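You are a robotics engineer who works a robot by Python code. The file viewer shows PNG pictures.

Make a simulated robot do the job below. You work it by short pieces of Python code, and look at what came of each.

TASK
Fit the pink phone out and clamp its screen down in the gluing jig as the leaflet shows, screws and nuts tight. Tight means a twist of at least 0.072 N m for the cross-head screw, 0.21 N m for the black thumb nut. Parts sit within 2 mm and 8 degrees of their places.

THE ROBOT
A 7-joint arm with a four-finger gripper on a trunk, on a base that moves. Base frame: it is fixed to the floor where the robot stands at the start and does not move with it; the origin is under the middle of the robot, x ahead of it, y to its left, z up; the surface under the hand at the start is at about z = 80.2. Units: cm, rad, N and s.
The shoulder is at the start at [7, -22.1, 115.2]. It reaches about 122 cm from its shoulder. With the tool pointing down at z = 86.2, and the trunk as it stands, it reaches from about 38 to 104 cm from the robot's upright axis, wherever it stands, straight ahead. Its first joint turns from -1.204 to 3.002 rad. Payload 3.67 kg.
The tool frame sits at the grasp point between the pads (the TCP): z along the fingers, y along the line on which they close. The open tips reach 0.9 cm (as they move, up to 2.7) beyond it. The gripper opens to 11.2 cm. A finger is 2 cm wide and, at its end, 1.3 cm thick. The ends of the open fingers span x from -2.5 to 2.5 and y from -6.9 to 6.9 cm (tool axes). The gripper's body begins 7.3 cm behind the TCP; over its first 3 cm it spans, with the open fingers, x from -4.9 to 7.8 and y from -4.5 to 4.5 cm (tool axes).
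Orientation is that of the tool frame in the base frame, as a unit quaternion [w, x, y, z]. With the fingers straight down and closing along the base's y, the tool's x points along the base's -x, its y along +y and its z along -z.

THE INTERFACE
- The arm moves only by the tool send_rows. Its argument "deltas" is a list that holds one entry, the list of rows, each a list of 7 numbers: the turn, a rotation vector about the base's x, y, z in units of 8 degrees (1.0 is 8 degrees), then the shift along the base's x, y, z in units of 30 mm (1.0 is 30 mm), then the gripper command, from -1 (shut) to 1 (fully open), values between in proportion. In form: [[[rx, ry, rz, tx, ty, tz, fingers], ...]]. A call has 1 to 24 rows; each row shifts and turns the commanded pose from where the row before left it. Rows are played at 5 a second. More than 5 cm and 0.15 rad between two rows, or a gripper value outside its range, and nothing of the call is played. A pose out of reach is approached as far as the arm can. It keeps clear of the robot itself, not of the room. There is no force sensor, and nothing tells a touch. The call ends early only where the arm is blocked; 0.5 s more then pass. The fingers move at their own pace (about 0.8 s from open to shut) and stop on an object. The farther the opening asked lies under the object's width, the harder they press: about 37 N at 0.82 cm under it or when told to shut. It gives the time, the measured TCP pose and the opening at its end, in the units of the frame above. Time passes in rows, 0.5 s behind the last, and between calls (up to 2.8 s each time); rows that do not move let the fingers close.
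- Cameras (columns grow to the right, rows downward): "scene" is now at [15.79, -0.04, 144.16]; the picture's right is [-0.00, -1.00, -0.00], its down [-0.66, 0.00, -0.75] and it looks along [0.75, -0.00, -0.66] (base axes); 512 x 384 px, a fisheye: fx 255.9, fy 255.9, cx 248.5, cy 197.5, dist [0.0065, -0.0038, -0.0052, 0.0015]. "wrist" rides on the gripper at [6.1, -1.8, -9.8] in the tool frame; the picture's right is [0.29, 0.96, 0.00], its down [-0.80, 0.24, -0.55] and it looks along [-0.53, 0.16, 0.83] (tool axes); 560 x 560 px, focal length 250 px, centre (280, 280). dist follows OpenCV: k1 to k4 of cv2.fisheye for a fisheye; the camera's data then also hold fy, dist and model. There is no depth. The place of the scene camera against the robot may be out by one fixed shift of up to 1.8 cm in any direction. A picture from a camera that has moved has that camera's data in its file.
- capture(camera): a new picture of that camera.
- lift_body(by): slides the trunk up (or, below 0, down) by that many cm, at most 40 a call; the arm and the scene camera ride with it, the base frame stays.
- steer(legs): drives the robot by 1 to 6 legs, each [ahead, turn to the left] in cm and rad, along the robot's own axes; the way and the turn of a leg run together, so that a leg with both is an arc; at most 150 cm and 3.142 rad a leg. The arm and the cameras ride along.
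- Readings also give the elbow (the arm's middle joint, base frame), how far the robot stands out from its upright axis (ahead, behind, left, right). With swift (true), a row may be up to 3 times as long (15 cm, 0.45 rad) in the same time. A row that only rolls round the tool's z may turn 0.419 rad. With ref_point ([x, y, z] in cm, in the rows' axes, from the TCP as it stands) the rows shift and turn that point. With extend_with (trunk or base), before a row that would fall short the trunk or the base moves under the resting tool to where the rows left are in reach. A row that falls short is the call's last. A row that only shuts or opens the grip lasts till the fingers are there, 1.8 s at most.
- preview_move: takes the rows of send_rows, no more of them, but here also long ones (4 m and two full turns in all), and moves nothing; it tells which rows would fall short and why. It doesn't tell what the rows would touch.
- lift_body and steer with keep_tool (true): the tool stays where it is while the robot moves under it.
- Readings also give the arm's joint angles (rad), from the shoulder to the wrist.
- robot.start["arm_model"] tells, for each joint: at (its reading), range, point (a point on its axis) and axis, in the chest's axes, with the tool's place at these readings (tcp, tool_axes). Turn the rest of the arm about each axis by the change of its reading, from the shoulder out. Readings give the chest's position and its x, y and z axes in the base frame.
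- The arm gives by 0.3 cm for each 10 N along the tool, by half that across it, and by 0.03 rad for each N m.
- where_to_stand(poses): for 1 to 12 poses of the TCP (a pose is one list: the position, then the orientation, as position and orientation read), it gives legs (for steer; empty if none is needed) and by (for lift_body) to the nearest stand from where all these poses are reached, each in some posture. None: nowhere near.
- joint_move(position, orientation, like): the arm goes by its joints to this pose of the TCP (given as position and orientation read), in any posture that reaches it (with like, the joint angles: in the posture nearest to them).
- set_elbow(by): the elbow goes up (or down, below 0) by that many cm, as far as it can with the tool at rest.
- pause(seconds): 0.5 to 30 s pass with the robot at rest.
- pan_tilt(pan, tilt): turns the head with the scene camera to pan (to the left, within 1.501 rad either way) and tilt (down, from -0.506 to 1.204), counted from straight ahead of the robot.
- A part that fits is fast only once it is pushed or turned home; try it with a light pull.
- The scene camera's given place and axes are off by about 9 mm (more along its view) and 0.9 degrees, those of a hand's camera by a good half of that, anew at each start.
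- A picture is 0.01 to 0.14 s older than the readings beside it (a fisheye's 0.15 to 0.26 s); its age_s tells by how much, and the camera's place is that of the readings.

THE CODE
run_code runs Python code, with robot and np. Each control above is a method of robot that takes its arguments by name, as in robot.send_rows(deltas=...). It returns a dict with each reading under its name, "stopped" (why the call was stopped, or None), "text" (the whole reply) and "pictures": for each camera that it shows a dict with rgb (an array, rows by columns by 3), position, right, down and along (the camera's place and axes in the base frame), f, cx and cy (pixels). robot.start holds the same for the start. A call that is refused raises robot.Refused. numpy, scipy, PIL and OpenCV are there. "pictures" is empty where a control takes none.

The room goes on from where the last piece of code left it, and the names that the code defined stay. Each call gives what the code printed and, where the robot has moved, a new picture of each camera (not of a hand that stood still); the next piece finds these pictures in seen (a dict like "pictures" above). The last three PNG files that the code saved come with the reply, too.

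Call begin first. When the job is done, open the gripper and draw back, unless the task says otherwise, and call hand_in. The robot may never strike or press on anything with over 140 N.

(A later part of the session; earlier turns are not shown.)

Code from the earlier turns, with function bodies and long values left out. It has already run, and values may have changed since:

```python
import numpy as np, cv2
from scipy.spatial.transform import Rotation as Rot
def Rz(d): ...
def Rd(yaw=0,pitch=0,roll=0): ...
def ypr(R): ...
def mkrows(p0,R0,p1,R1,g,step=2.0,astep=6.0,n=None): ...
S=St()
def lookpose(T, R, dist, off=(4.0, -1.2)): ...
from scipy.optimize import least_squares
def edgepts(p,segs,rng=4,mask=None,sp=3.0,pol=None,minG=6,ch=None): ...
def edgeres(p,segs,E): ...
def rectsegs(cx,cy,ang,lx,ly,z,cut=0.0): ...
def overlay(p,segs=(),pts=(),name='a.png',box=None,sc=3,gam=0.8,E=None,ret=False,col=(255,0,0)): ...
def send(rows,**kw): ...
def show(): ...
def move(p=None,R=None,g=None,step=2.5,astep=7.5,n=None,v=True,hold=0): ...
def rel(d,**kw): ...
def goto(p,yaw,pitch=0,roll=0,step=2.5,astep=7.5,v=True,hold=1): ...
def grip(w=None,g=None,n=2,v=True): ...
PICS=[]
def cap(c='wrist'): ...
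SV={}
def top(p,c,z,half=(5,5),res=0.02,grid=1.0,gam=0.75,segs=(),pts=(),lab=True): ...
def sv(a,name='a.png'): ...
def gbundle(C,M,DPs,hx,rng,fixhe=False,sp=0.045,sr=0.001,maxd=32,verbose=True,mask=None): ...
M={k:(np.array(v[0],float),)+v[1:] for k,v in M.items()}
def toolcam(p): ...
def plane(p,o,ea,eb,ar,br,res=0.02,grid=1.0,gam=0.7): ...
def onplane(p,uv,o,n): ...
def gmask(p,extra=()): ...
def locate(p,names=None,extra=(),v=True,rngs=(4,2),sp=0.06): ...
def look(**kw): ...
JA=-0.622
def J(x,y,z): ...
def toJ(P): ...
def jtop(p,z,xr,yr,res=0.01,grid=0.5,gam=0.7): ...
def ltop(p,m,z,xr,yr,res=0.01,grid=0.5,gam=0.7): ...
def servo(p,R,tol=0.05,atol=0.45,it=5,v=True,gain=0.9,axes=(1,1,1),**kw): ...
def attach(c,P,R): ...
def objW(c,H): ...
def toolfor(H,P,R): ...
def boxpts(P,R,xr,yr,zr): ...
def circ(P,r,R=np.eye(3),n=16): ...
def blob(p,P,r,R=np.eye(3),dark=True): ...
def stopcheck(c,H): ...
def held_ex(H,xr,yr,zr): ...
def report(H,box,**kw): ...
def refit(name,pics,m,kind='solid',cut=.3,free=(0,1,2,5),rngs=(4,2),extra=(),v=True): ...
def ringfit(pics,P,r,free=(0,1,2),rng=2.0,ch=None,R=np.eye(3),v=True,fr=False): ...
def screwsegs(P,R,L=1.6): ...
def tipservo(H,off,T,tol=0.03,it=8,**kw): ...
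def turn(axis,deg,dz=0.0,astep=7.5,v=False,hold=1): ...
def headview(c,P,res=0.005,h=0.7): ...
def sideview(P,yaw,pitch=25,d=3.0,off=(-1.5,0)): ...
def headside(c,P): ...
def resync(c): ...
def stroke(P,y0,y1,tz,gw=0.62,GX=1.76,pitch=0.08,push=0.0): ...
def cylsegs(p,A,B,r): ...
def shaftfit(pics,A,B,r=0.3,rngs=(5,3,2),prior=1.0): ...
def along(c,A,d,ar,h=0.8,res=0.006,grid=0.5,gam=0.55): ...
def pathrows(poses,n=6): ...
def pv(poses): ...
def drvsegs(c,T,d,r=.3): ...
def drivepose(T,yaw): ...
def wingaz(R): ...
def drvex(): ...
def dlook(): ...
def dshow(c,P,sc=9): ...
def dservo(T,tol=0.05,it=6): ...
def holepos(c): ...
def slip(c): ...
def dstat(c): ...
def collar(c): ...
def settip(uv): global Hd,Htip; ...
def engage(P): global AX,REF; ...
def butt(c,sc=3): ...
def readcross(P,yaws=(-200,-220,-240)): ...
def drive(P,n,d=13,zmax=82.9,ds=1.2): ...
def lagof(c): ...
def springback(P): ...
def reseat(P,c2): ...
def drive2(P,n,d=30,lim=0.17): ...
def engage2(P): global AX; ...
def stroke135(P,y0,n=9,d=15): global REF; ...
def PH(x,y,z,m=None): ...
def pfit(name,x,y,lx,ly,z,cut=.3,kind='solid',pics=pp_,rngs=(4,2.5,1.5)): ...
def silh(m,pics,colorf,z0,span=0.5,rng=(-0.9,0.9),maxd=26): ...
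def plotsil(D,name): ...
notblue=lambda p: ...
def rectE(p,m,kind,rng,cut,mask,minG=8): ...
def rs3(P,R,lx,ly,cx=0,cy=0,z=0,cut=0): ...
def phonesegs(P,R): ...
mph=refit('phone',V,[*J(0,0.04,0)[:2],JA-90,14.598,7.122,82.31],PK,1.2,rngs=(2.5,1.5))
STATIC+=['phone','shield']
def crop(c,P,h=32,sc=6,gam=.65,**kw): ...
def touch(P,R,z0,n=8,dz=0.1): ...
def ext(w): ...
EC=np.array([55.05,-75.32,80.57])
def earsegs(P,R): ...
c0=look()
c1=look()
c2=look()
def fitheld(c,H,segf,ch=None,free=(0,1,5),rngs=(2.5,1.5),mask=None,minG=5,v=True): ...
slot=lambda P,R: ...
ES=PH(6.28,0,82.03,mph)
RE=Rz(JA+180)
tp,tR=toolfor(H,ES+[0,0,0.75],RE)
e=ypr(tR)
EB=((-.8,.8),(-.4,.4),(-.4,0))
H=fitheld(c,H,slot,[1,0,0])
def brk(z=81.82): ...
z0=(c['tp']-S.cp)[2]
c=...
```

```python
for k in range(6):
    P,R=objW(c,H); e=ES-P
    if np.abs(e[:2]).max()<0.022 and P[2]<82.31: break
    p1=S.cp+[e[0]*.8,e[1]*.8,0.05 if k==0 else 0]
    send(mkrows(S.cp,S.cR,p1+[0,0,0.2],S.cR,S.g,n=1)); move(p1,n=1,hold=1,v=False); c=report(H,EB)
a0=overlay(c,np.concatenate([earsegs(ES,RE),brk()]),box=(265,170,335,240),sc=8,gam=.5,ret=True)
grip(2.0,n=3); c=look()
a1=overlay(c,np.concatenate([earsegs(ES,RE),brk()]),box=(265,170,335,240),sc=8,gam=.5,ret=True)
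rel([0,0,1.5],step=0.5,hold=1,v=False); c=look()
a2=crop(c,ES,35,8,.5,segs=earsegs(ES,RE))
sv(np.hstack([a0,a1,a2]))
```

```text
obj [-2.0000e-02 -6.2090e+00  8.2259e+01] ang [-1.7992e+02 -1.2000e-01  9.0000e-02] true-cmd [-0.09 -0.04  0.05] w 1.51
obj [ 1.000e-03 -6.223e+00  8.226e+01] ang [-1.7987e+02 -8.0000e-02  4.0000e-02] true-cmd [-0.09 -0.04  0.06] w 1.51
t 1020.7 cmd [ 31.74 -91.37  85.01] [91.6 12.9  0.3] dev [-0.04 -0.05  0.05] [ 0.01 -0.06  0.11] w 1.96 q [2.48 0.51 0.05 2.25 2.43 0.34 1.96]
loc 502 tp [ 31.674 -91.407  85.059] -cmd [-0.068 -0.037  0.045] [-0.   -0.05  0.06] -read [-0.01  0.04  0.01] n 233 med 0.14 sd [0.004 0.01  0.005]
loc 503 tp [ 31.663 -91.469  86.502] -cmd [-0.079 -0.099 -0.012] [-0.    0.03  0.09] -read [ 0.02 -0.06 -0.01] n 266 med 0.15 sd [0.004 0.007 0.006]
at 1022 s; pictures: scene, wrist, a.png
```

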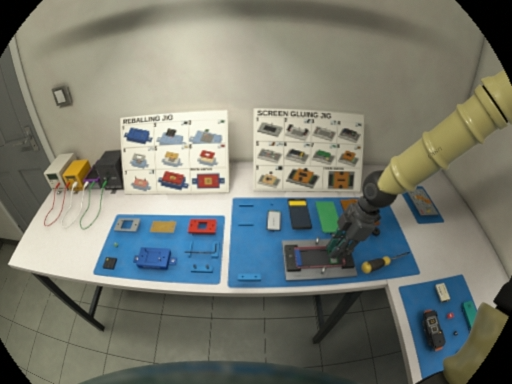

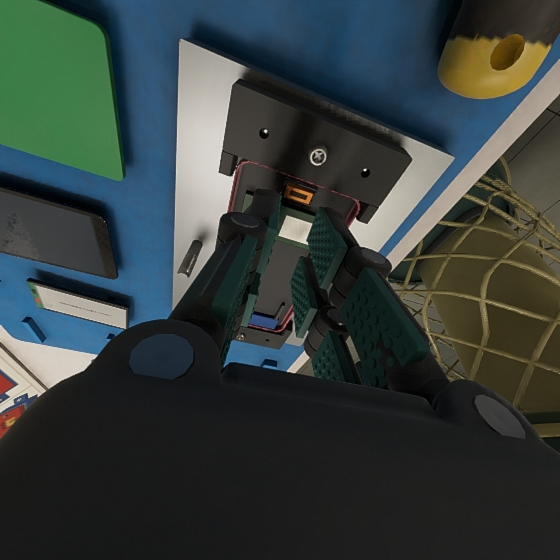

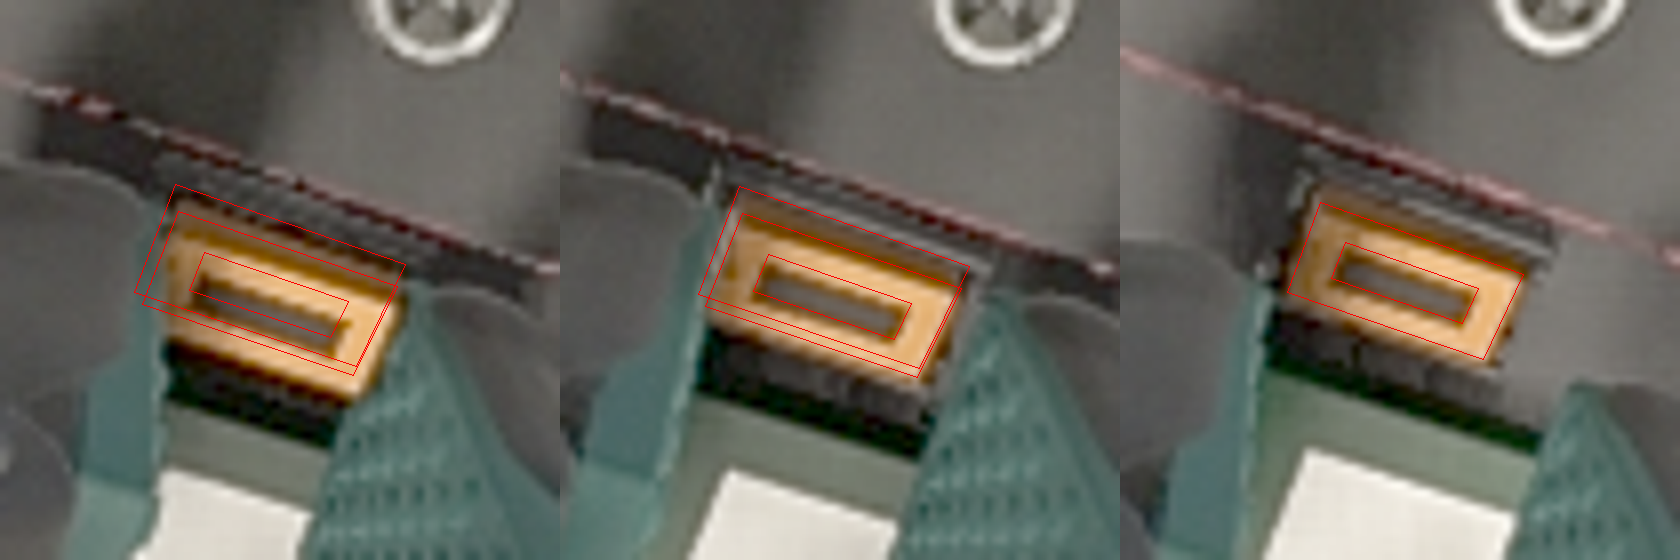

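```python
grip(0.15,n=3,v=False); c=look(v=False); off=c['tp']-S.cp
corner=lambda c: c['tp']+c['tR']@np.array([2.51,0,2.64])
e=PH(6.45,0,82.35,mph)-corner(c); rel(e,step=0.6,hold=1,v=False)
for k in range(5):
    c=look(v=False); print(toJ(corner(c)).round(2),(c['tp']-S.cp-off)[2].round(2))
    if (c['tp']-S.cp-off)[2]>0.15: break
    rel([0,0,-0.15],n=1,hold=1,v=False)
rel([0,0,5],step=1.5,v=False); grip(11.2,v=False)
V=[]
for yaw,off_,z in [(-270,(2.5,0),86.2),(-180,(0,0),86.2),(-90,(0,0),86.2),(0,(0,0),86.2)]:
    pp=ES-Rd(yaw)@np.array([off_[0],off_[1],0]); pp[2]=z+1.5
    goto(pp,yaw,hold=0,v=False); rel([0,0,-1.5],hold=2,v=False); V.append(look()); rel([0,0,1.5],v=False)
m=refit('slot',V,[ES[0],ES[1],JA,0.983,0.279,82.03],('flat',[1,0,0]),0.05,rngs=(2,1.5)); print(toJ(ES))
sv(np.hstack([crop(c,ES,28,7.5,.5,segs=earsegs(ES,RE)) for c in V]))
```

```text
[-6.000e-02 -6.440e+00  8.233e+01] -0.01
[-4.000e-02 -6.460e+00  8.216e+01] -0.04
[-2.000e-02 -6.440e+00  8.201e+01] -0.04
[-4.000e-02 -6.480e+00  8.197e+01] 0.07
[-4.000e-02 -6.470e+00  8.195e+01] 0.2
loc 510 tp [ 31.52  -90.394  86.113] -cmd [-0.147  0.007 -0.087] [ 0.04  0.05 -0.18] -read [-0.01 -0.02  0.05] n 665 med 0.23 sd [0.004 0.002 0.005]
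loc 511 tp [ 31.576 -92.916  86.084] -cmd [-0.09  -0.016 -0.116] [-0.06 -0.1  -0.24] -read [ 0.02  0.07 -0.01] n 435 med 0.3 sd [0.003 0.005 0.006]
loc 512 tp [ 31.641 -92.91   86.093] -cmd [-0.026 -0.01  -0.107] [ 0.32 -0.03 -0.33] -read [-0.   -0.03  0.09] n 519 med 0.36 sd [0.004 0.006 0.005]
loc 513 tp [ 31.606 -93.066  86.088] -cmd [-0.061 -0.165 -0.112] [0.44 0.17 0.02] -read [ 0.07 -0.08  0.03] n 540 med 0.15 sd [0.003 0.004 0.007]
slot jig xy z [-1.8000e-02 -6.2430e+00  8.2079e+01] ang 0.07 size [0.983 0.279] sd [0.008 0.006 0.292 0.017] n 54 med 0.13
[-1.85122208e-03 -6.23590644e+00  8.20300000e+01]
at 1045 s; pictures: scene, wrist, a.png
```

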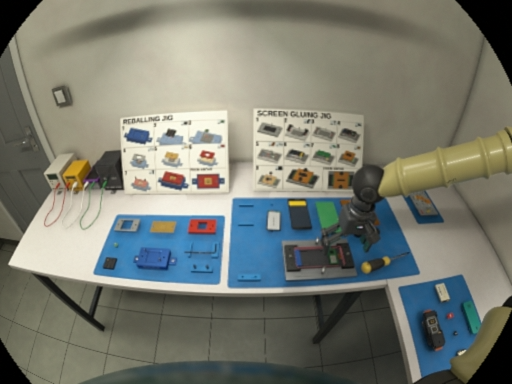

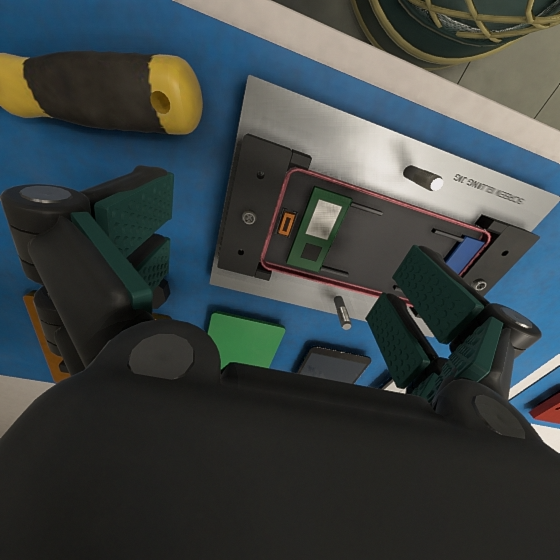

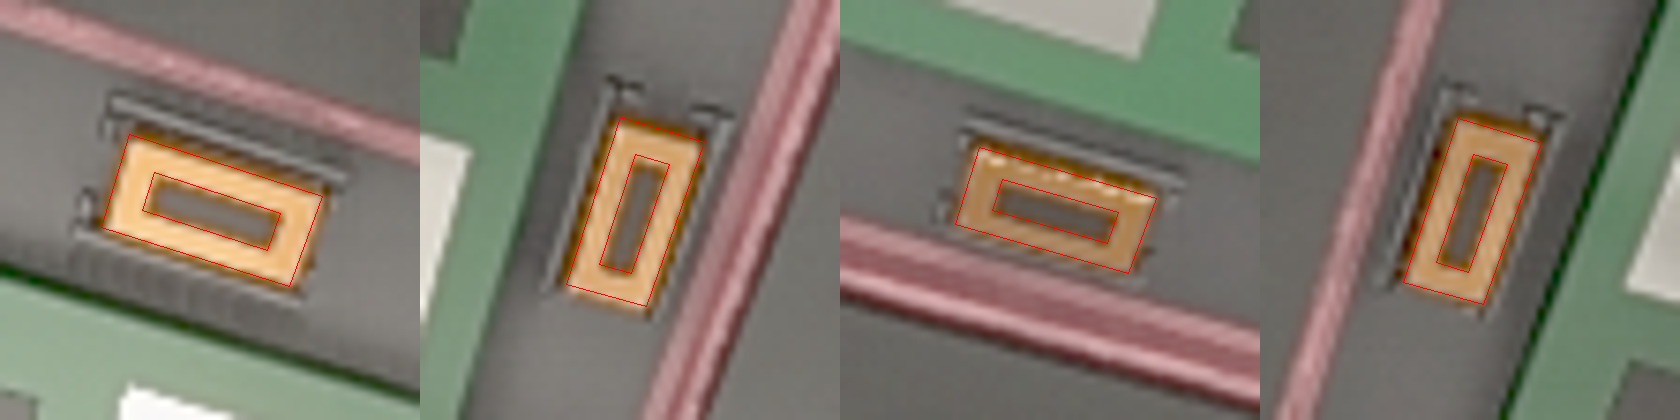

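```python
import inspect
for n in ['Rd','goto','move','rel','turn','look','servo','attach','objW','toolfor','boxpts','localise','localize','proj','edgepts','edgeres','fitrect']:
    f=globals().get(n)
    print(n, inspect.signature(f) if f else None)
print(list(SV.keys()), len(PICS))
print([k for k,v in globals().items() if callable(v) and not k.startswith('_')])
print(S.p,S.cp,S.yaw,S.q)
goto([31.7,-92.9,93],0)
goto([43,-78,93],0)
c=look()
sv(overlay(c,ret=True,sc=2),'a.png')
```

```text
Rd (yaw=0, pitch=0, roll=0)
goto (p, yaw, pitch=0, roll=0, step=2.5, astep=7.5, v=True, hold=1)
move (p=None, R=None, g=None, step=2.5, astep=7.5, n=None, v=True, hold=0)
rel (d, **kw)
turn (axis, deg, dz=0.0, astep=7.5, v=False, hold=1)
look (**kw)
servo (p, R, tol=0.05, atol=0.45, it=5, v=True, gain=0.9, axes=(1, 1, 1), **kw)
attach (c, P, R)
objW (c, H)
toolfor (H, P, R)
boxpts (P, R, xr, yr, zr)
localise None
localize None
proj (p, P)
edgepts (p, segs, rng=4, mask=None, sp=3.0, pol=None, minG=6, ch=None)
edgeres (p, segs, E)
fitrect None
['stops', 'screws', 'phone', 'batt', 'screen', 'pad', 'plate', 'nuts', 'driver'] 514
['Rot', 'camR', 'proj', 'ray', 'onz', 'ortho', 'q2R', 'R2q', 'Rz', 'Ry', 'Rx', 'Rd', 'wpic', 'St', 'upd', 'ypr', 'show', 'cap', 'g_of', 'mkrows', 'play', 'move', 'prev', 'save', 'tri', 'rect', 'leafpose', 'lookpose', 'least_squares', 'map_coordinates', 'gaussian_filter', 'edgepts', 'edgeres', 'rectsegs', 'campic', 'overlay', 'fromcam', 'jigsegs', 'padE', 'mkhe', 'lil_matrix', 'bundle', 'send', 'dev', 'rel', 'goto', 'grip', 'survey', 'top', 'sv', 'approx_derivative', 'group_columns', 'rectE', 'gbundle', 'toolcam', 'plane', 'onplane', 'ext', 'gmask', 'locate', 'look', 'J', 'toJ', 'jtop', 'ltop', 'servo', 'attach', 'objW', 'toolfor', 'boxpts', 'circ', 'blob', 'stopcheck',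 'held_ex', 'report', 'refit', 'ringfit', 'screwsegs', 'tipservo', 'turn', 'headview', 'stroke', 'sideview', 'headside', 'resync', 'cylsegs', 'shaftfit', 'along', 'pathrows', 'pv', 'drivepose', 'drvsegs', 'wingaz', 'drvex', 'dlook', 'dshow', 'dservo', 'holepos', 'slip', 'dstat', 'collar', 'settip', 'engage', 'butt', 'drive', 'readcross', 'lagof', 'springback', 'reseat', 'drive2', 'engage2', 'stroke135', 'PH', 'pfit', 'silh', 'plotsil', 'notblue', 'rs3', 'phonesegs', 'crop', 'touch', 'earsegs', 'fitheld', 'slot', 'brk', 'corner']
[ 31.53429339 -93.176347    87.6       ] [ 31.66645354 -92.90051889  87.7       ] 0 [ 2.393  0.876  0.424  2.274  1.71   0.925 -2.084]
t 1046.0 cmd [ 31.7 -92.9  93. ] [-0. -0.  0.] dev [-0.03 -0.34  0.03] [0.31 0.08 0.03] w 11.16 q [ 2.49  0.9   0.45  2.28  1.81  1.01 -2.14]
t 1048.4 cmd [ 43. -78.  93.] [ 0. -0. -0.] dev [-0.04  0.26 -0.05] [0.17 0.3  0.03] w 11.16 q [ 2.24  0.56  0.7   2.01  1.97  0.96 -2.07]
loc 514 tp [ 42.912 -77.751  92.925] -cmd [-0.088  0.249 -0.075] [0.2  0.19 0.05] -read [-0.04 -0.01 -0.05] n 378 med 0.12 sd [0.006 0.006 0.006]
at 1048 s; pictures: scene, wrist, a.png
```

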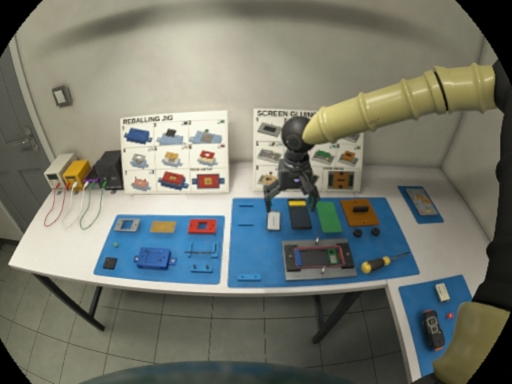

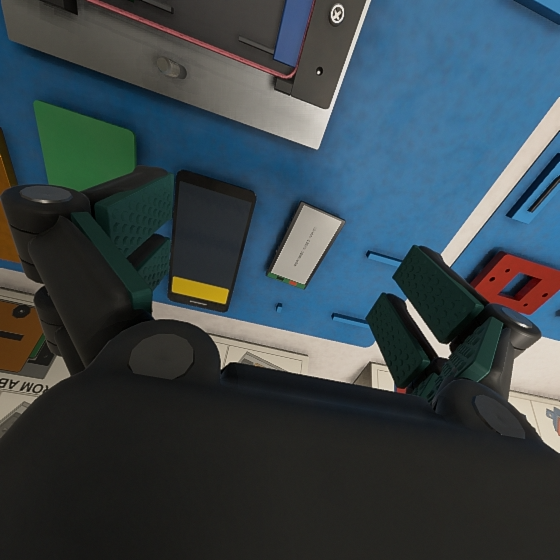

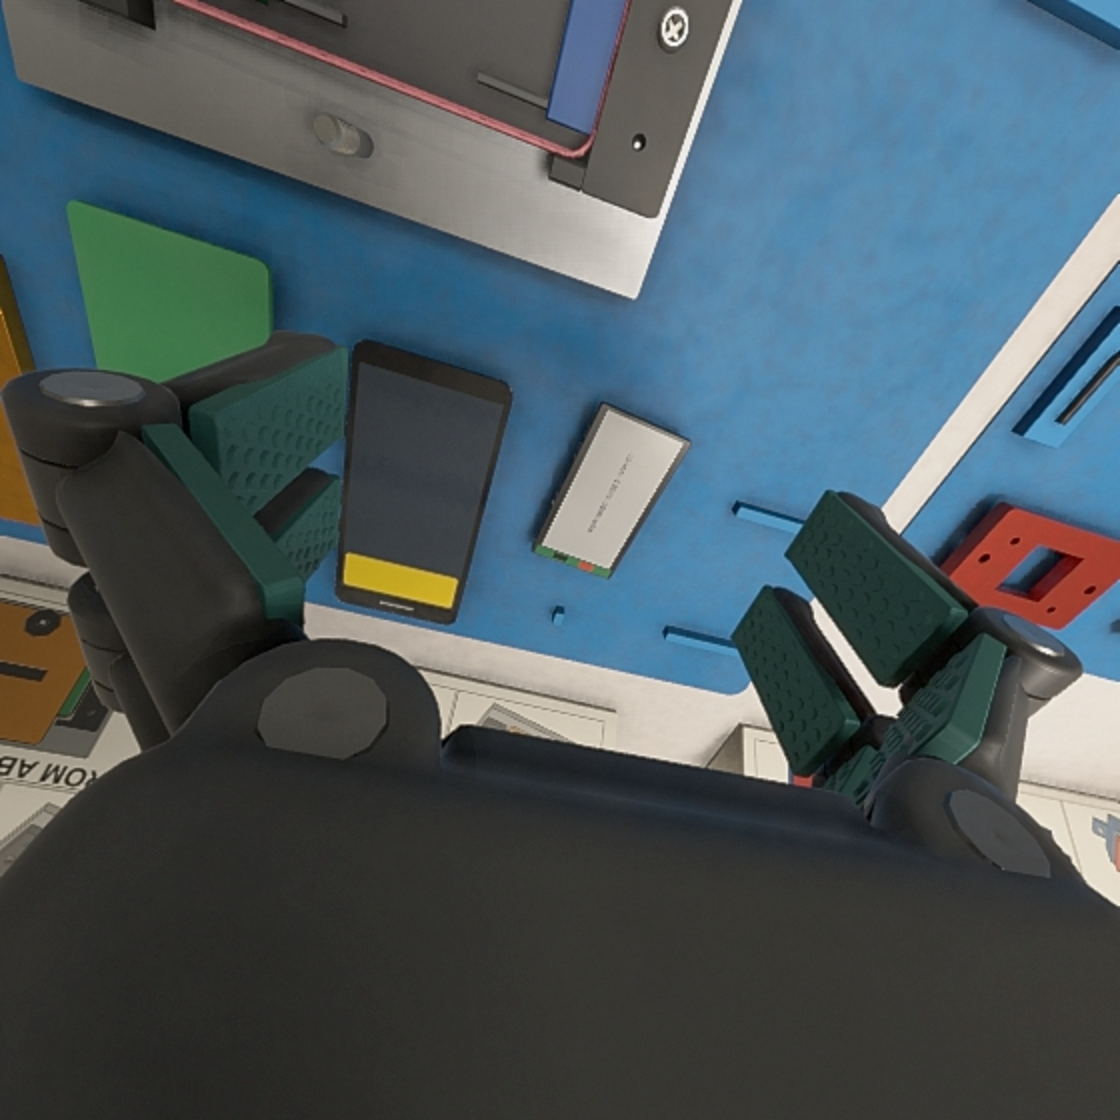

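```python
mb=M['blab'][0].copy()
Bc=PH(0.2,0,81.3,mb); Be=PH(4.1,0,81.3,mb)
bp=[]
def view(T,yaw,dist,off=(3.0,-1.0),pitch=0):
    R=Rd(yaw,pitch); p=lookpose(T,R,dist,off); goto(p,yaw,pitch,v=False,hold=2); return look()
bp.append(view(PH(-1,0,81.3,mb),-7,4.0))
bp.append(view(Bc,-60,4.0))
bp.append(view(Bc,-97,4.0))
bp.append(view(PH(2,0,81.3,mb),-140,4.0))
bp.append(view(PH(2,0,81.3,mb),-187,4.0))
ims=[ltop(c,mb,81.4,(-5,5.5),(-3,3),res=0.0125,grid=1) for c in bp]
print([np.array(i).shape for i in ims])
sv(np.vstack([np.array(i) for i in ims[:3]]),'a.png'); sv(np.vstack([np.array(i) for i in ims[3:]]),'b.png')
```

```text
loc 515 tp [ 49.103 -73.784  85.246] -cmd [ 0.072 -0.119 -0.054] [ 0.09 -0.03 -0.23] -read [-0.01  0.12 -0.07] n 225 med 0.14 sd [0.005 0.004 0.004]
loc 516 tp [ 49.434 -76.68   85.215] -cmd [-0.054 -0.144 -0.085] [-0.07 -0.25 -0.18] -read [-0.01  0.01 -0.05] n 240 med 0.12 sd [0.004 0.003 0.007]
loc 517 tp [ 47.625 -77.722  85.145] -cmd [-0.124 -0.185 -0.155] [ 0.02 -0.29 -0.29] -read [-0.04 -0.01 -0.  ] n 256 med 0.09 sd [0.004 0.003 0.006]
loc 518 tp [ 47.179 -77.517  85.264] -cmd [-0.075 -0.167 -0.036] [ 0.13 -0.18 -0.28] -read [-0.05  0.   -0.01] n 301 med 0.1 sd [0.004 0.003 0.006]
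loc 519 tp [ 45.68  -75.474  85.211] -cmd [-0.13  -0.191 -0.089] [-0.27 -0.14 -0.37] -read [-0.06 -0.01  0.06] n 282 med 0.16 sd [0.004 0.004 0.004]
[(480, 840, 3), (480, 840, 3), (480, 840, 3), (480, 840, 3), (480, 840, 3)]
at 1058 s; pictures: scene, wrist, a.png, b.png
```

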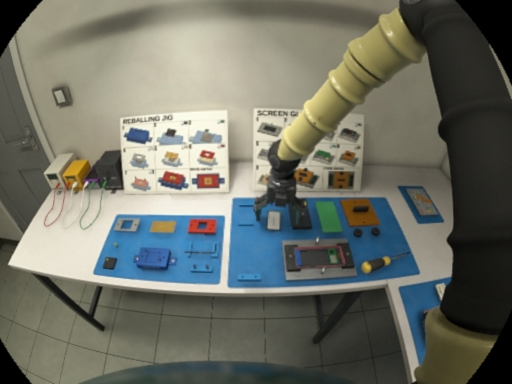

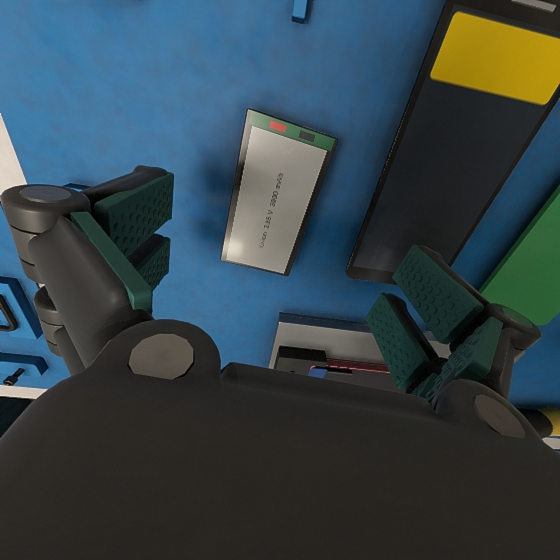

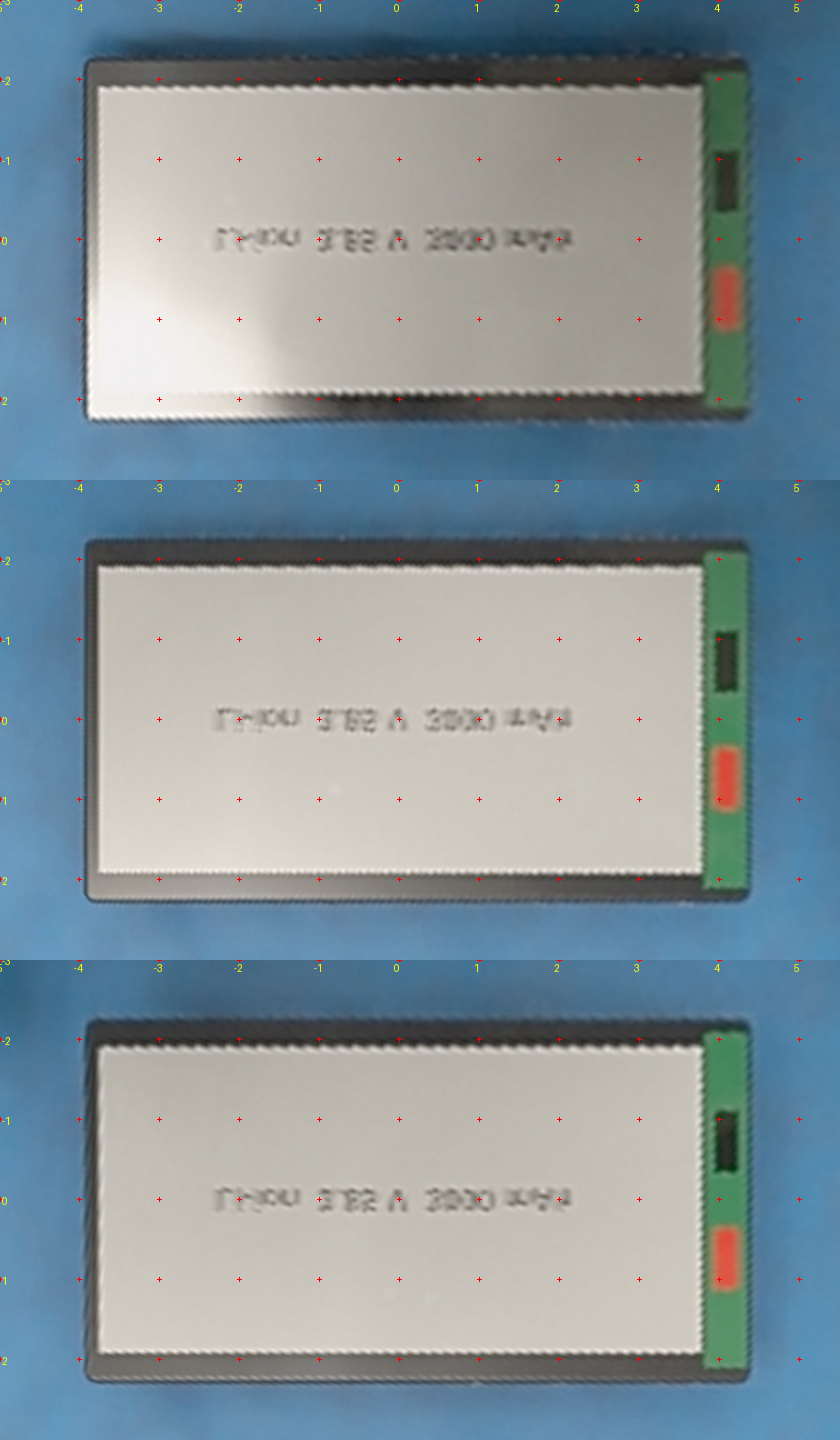

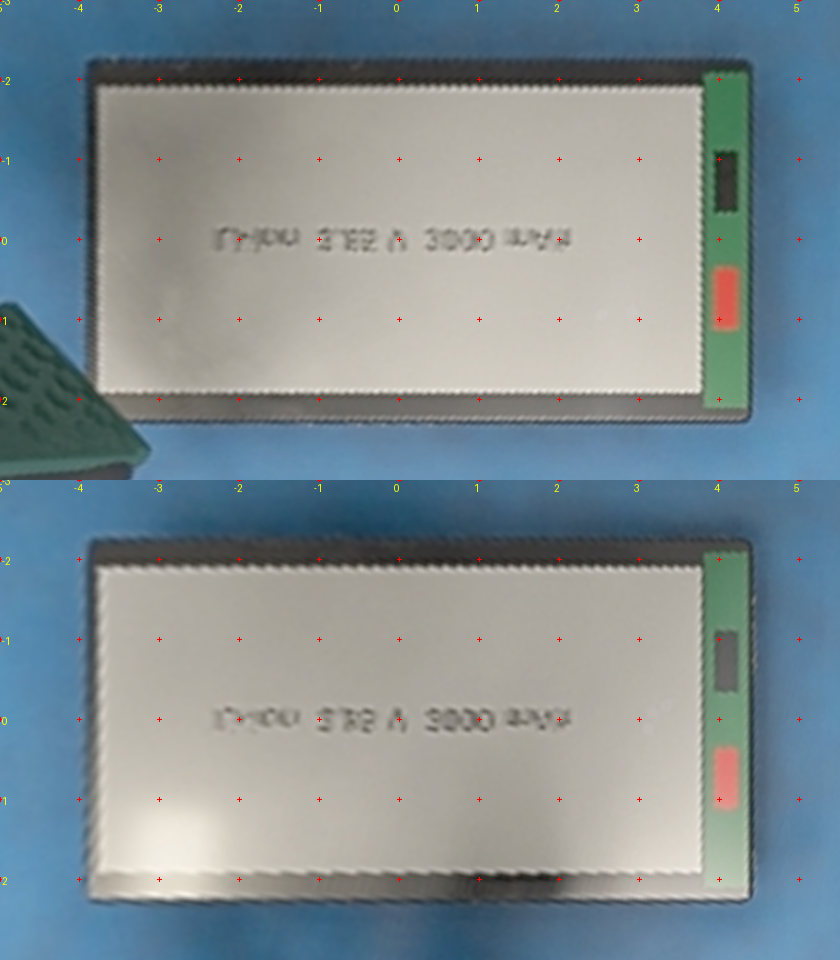

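```python
m0=np.r_[PH(0.24,0,0,mb)[:2],mb[2],8.3,4.52,81.39]
r=refit('batt',bp,m0,'solid',0.3,free=(0,1,2,3,4))
print(r, M.get('batt'))
goto([42,-78,92],-180,v=False)
bay=[]
bay.append(view(PH(-1.4,0,82,mph),-180.6,5.0))
bay.append(view(PH(-1.4,0,82,mph),-225,5.0))
bay.append(view(PH(-1.4,0,82,mph),-135,5.0))
ims=[ltop(c,mph,82.1,(-7.8,7.8),(-4,4),res=0.015,grid=1) for c in bay]
sv(np.vstack(ims),'a.png')
```

```text
batt jig xy z [15.306 12.371 81.39 ] ang -6.31 size [8.315 4.509] sd [0.003 0.002 0.043 0.007 0.004] n 549 med 0.32
[ 47.17493077 -74.46114698  -6.92966527   8.31455882   4.5092056
  81.39      ] (array([ 47.17493077, -74.46114698,  -6.92966527,   8.31455882,
         4.5092056 ,  81.39      ]), 'solid', 0.3)
loc 520 tp [ 28.724 -86.291  86.904] -cmd [-0.016 -0.102 -0.096] [ 0.07 -0.37 -0.03] -read [ 0.04 -0.02 -0.01] n 651 med 0.41 sd [0.003 0.006 0.004]
loc 521 tp [ 28.872 -83.959  86.942] -cmd [-0.05  -0.152 -0.058] [-0.03  0.19 -0.12] -read [-0.02 -0.06  0.02] n 721 med 0.33 sd [0.004 0.005 0.004]
loc 522 tp [ 30.352 -88.169  86.988] -cmd [ 0.015 -0.12  -0.012] [-0.01 -0.08 -0.21] -read [ 0.06 -0.01  0.05] n 724 med 0.35 sd [0.003 0.004 0.004]
at 1066 s; pictures: scene, wrist, a.png
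```

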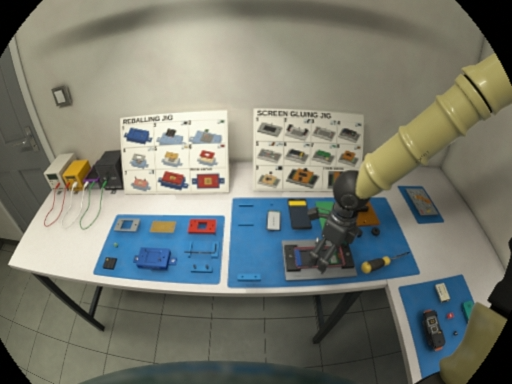

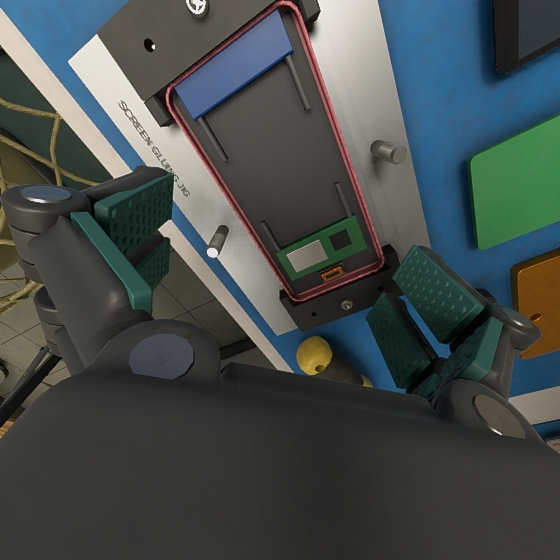

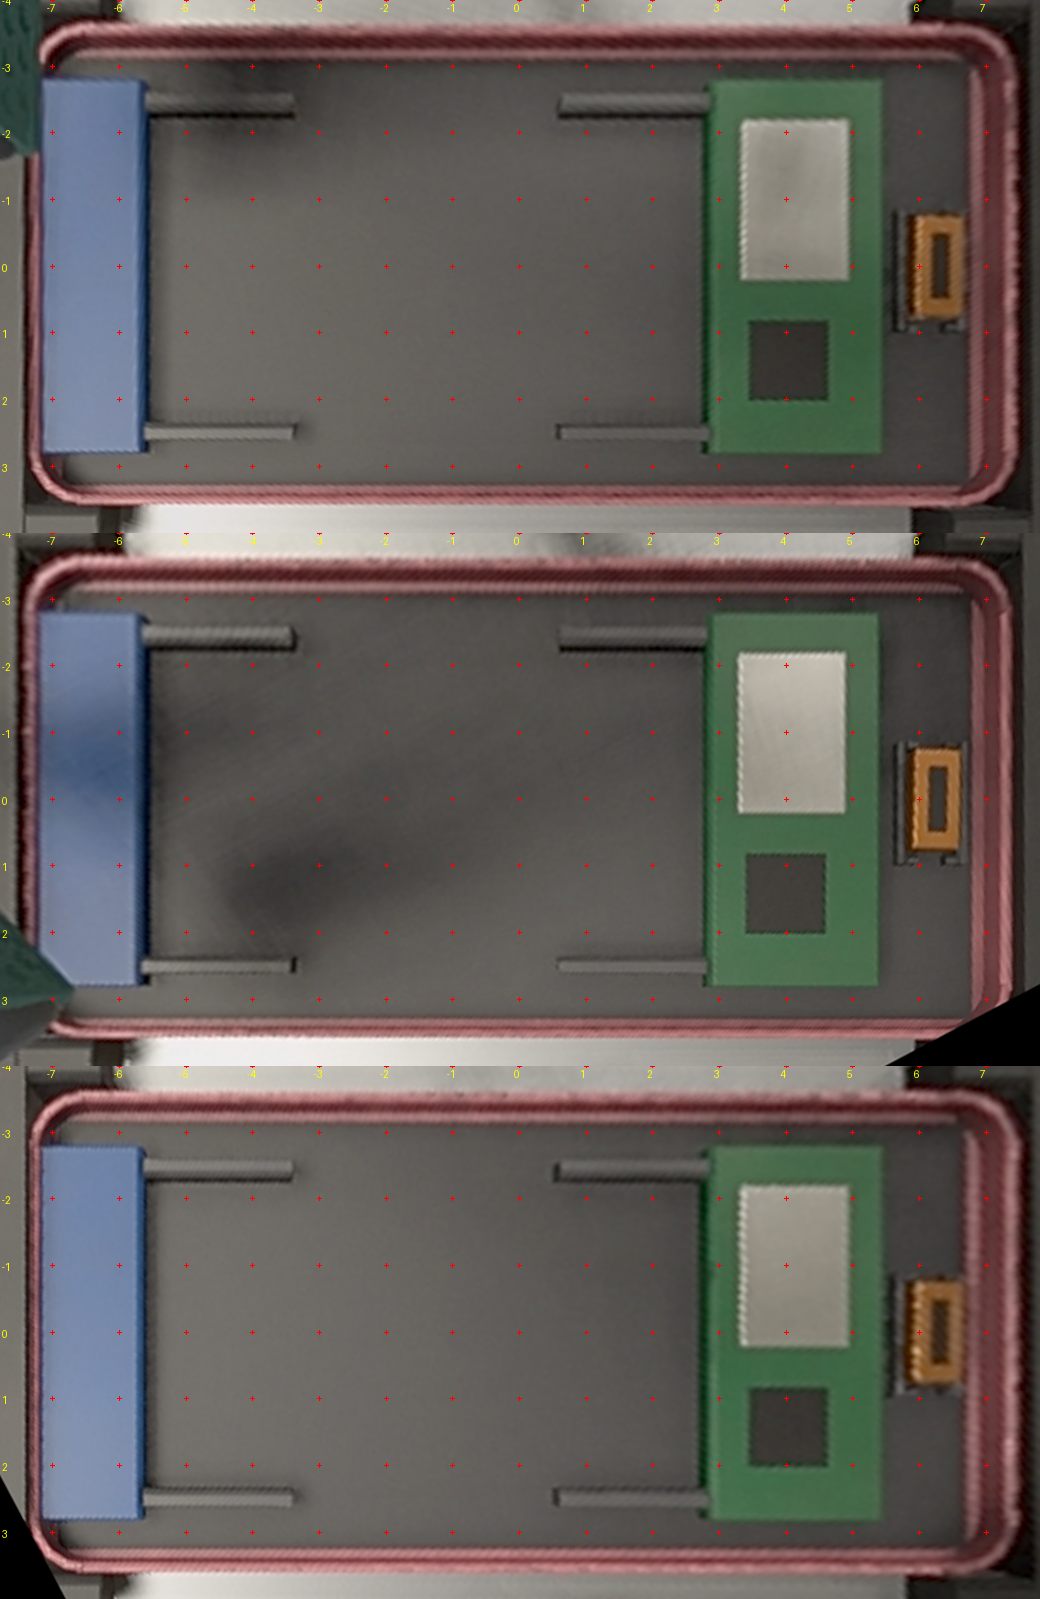

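```python
mbt=M['batt'][0].copy()
yb=mbt[2]-90
goto([S.cp[0],S.cp[1],91],S.yaw,v=False,hold=0)
goto([mbt[0],mbt[1],90],yb,v=False,hold=0)
grip(9.1,n=2)
OV=0.21
tz=81.39-OV+ext(8.22)
print('tz',tz)
goto([mbt[0],mbt[1],tz+1.2],yb,hold=1)
c=servo(np.array([mbt[0],mbt[1],tz+1.0]),Rd(yb),tol=0.06)
off=c['tp']-S.cp
move(np.array([mbt[0],mbt[1],tz])-off,step=0.6,hold=1)
c=servo(np.array([mbt[0],mbt[1],tz]),Rd(yb),tol=0.04)
print(ypr(c['tR']))
sv(overlay(c,segs=rectsegs(*mbt),ret=True,sc=2),'a.png')
```

```text
t 1070.1 cmd [ 47.17 -74.46  90.  ] [-96.9  -0.    0. ] dev [ 0.2  -0.12 -0.05] [ 0.16 -0.2   0.13] w 9.04 q [ 2.22  0.4   0.63  1.89  2.07  0.86 -0.44]
tz 83.2562
t 1071.5 cmd [ 47.17 -74.46  84.46] [-96.9  -0.    0. ] dev [ 0.02 -0.06 -0.08] [ 0.16 -0.2   0.13] w 9.04 q [ 2.15  0.37  0.6   1.88  2.02  0.78 -0.4 ]
 servo 0 err [ 0.063 -0.015 -0.088] [-0.15  0.23 -0.06] true-cmd [-0.06  0.01 -0.11]
 servo 1 err [-0.001  0.132 -0.092] [-0.15  0.25 -0.08] true-cmd [-0.06 -0.12 -0.03]
 servo 2 err [-0.024 -0.029  0.05 ] [-0.15  0.23 -0.06] true-cmd [-0.03 -0.08 -0.09]
t 1074.2 cmd [ 47.21 -74.38  83.34] [-96.9  -0.    0. ] dev [ 0.11 -0.25 -0.14] [ 0.16 -0.2   0.13] w 9.04 q [ 2.13  0.37  0.59  1.87  2.01  0.77 -0.4 ]
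 servo 0 err [-0.065  0.132 -0.021] [-0.13  0.25 -0.07] true-cmd [ 0.03 -0.21 -0.07]
 servo 1 err [ 0.029 -0.076 -0.026] [-0.13  0.21 -0.05] true-cmd [-0.   -0.12 -0.04]
 servo 2 err [-0.022  0.057  0.011] [-0.15  0.2  -0.04] true-cmd [ 0.02 -0.18 -0.06]
 servo 3 err [ 0.059  0.002 -0.062] [-0.1   0.23 -0.05] true-cmd [-0.04 -0.18  0.01]
 servo 4 err [-0.098 -0.056  0.009] [-0.11  0.2  -0.01] true-cmd [ 0.07 -0.12 -0.01]
 servo 5 err [ 0.031 -0.066  0.038] [-0.08  0.21 -0.05] true-cmd [ 0.03 -0.06 -0.05]
[-96.87480133  -0.10770075   0.20164095]
at 1079 s; pictures: scene, wrist, a.png
```

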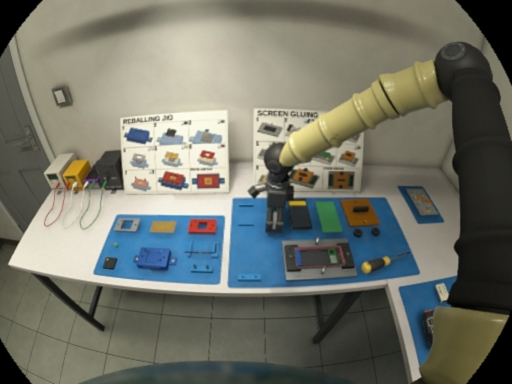

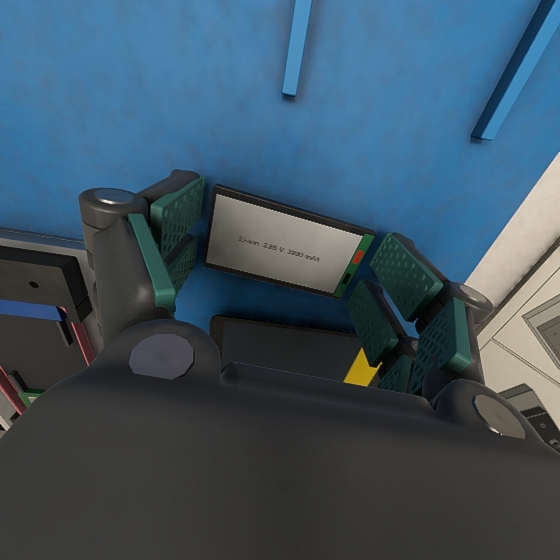

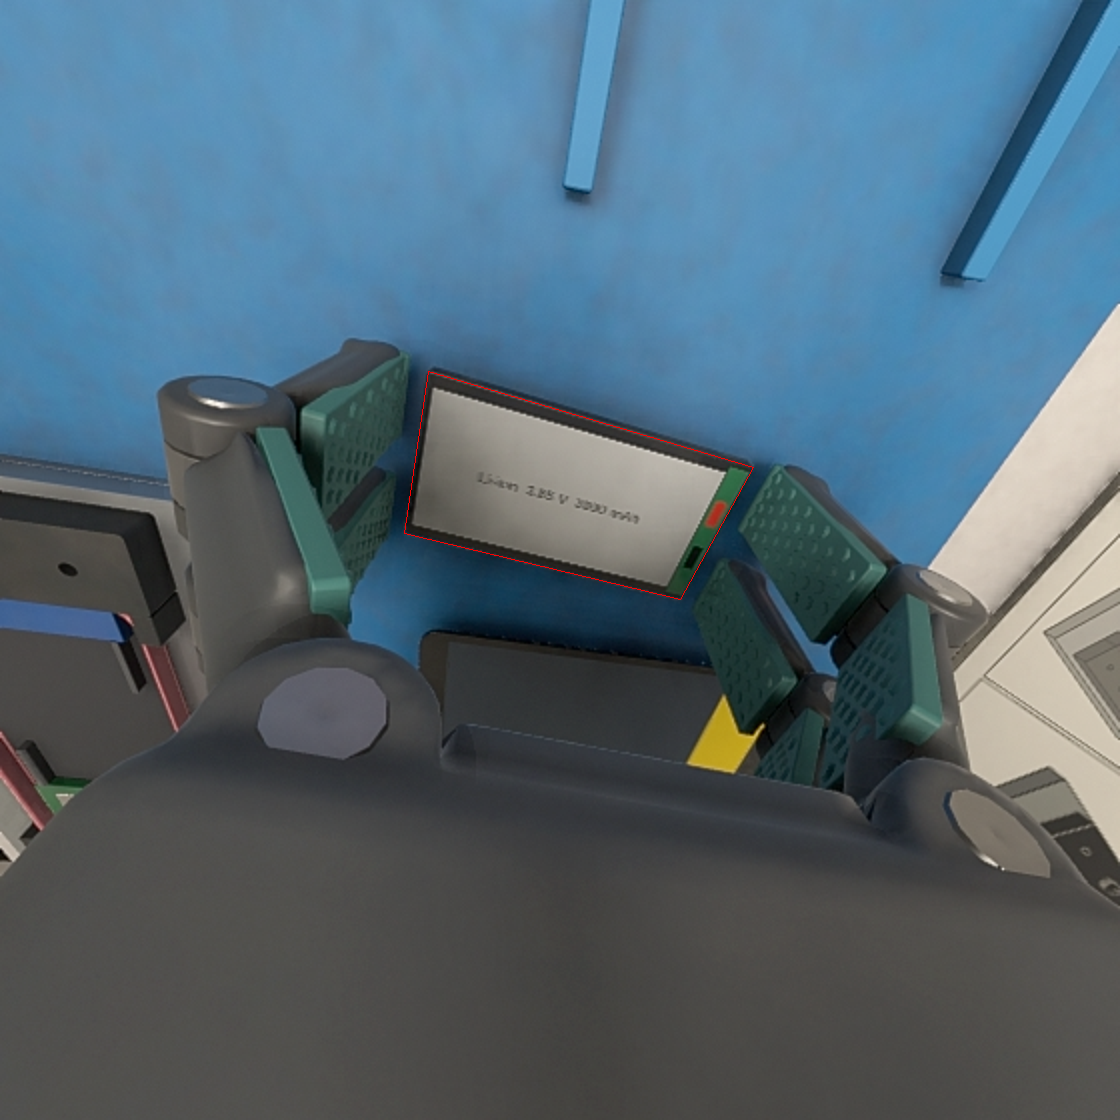

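```python
c0=c
STATIC.remove('blab')
Hb=attach(c0,np.array([mbt[0],mbt[1],81.39]),Rz(mbt[2]))
def battsegs(P,R): return np.concatenate([rs3(P,R,7.528,3.83,-0.25,0,0.015,0.25)])
Hb0=fitheld(c0,Hb,battsegs,free=(0,1,5))
print(Hb[0],Hb0[0])
grip(8.05,n=3)
c1=cap(); print(S.w)
c1=look(extra=held_ex(Hb,(-4.3,4.3),(-2.4,2.4),(-0.5,0.1)))
Hb1=fitheld(c1,Hb0,battsegs,free=(0,1,2,3,4,5))
rel([0,0,0.6],n=2,hold=1)
c2=look(extra=held_ex(Hb,(-4.3,4.3),(-2.4,2.4),(-0.5,0.1)))
Hb2=fitheld(c2,Hb1,battsegs,free=(0,1,2,3,4,5))
print(Hb1[0],Hb2[0],ext(S.w))
sv(np.hstack([overlay(cc,segs=battsegs(*objW(cc,HH)),box=(170,150,420,330),sc=3,ret=True) for cc,HH in ((c1,Hb1),(c2,Hb2))]),'a.png')
```

```text
held shift [-0.004  0.019  0.   ] [0.   0.   0.03] 189 0.09
[-0.06479782  0.03249936  1.82868178] [-0.0456106   0.02804728  1.82870217]
t 1079.9 cmd [ 47.12 -74.33  83.26] [-96.9  -0.    0. ] dev [ 0.19 -0.03  0.21] [ 0.29 -0.29 -0.12] w 8.13 q [ 2.13  0.37  0.6   1.87  2.01  0.77 -0.4 ]
8.13
loc 533 tp [ 47.225 -74.429  83.421] -cmd [ 0.107 -0.098  0.157] [ 0.25 -0.15 -0.  ] -read [-0.01 -0.03  0.01] n 68 med 0.1 sd [0.019 0.02  0.018]
held shift [-0.119 -0.014 -0.172] [-0.45 -2.04 -0.07] 182 0.08
t 1080.7 cmd [ 47.12 -74.33  83.86] [-96.9  -0.    0. ] dev [ 0.17 -0.24 -0.01] [ 0.13 -0.09  0.13] w 8.06 q [ 2.14  0.37  0.6   1.87  2.01  0.78 -0.4 ]
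loc 534 tp [ 47.153 -74.478  83.882] -cmd [ 0.035 -0.147  0.018] [ 0.13 -0.2   0.04] -read [-0.01  0.   -0.01] n 70 med 0.06 sd [0.019 0.02  0.018]
held shift [ 0.037  0.019 -0.155] [-0.67  2.13  0.36] 88 0.19
[-0.05966063 -0.09193868  2.00027852] [-0.04263832 -0.05004013  2.15429392] 2.1226
at 1081 s; pictures: scene, wrist, a.png
```

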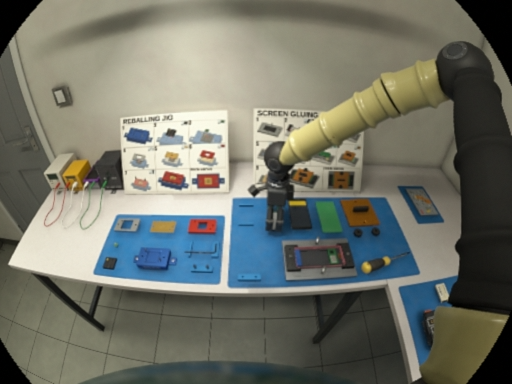

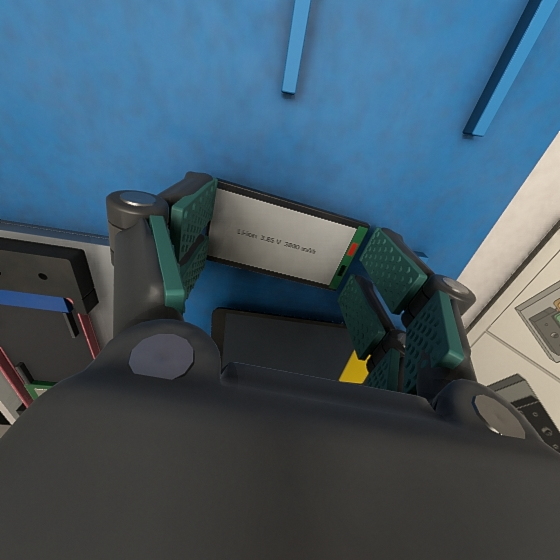

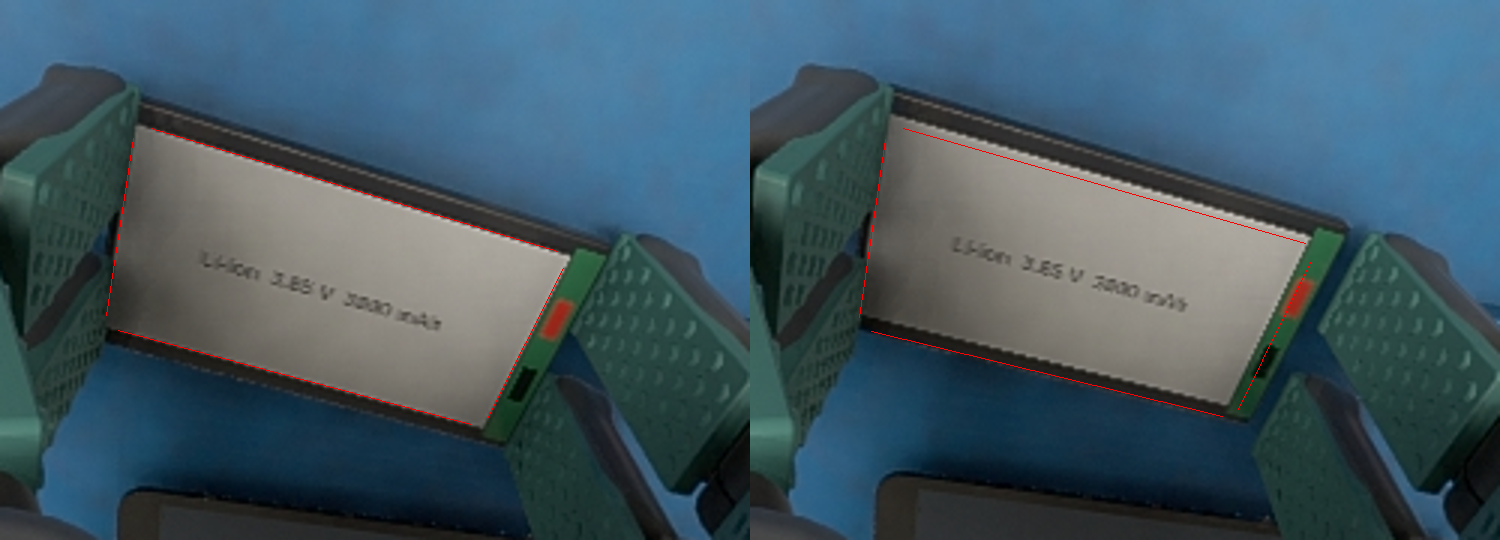

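```python
grip(9.3,n=2)
rel([0,0,1.5],n=2,hold=1)
c=look(extra=[boxpts(np.array([mbt[0],mbt[1],81.39]),Rz(mbt[2]),(-4.3,4.3),(-2.4,2.4),(-0.5,0.1))])
mb2=refit('blab',[c],M['blab'][0].copy(),'flat',0.3,free=(0,1,2),rngs=(5,2))
mb3=refit('blabz',[c],mb2.copy(),'flat',0.3,free=(0,1,2,5),rngs=(3,2))
print(mb,mb2,mb3)
sv(overlay(c,segs=rectsegs(*mb2),ret=True,box=(150,130,430,340),sc=4),'a.png')
```

```text
t 1081.5 cmd [ 47.12 -74.33  83.86] [-96.9  -0.    0. ] dev [ 0.19 -0.27 -0.04] [ 0.16 -0.2   0.13] w 9.24 q [ 2.14  0.37  0.6   1.87  2.01  0.78 -0.4 ]
t 1082.4 cmd [ 47.12 -74.33  85.36] [-96.9  -0.    0. ] dev [-0.06 -0.24 -0.1 ] [ 0.13 -0.09 -0.12] w 9.24 q [ 2.16  0.38  0.61  1.88  2.02  0.79 -0.4 ]
loc 535 tp [ 47.04  -74.482  85.292] -cmd [-0.079 -0.151 -0.072] [ 0.09 -0.18 -0.02] -read [ 0.03  0.   -0.03] n 99 med 0.08 sd [0.011 0.016 0.007]
blab jig xy z [14.916 12.402 81.405] ang -6.19 size [7.528 3.83 ] sd [0.005 0.004 0.093] n 113 med 0.1
blabz jig xy z [14.916 12.396 81.39 ] ang -6.19 size [7.528 3.83 ] sd [0.005 0.007 0.093 0.016] n 113 med 0.07
[ 46.92419419 -74.41317208  -6.96120643   7.5279618    3.83004894
  81.40525931] [ 46.78558619 -74.4259886   -6.81089468   7.5279618    3.83004894
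  81.40525931] [ 46.78604681 -74.43136048  -6.8097697    7.5279618    3.83004894
  81.39030907]
at 1082 s; pictures: scene, wrist, a.png
```

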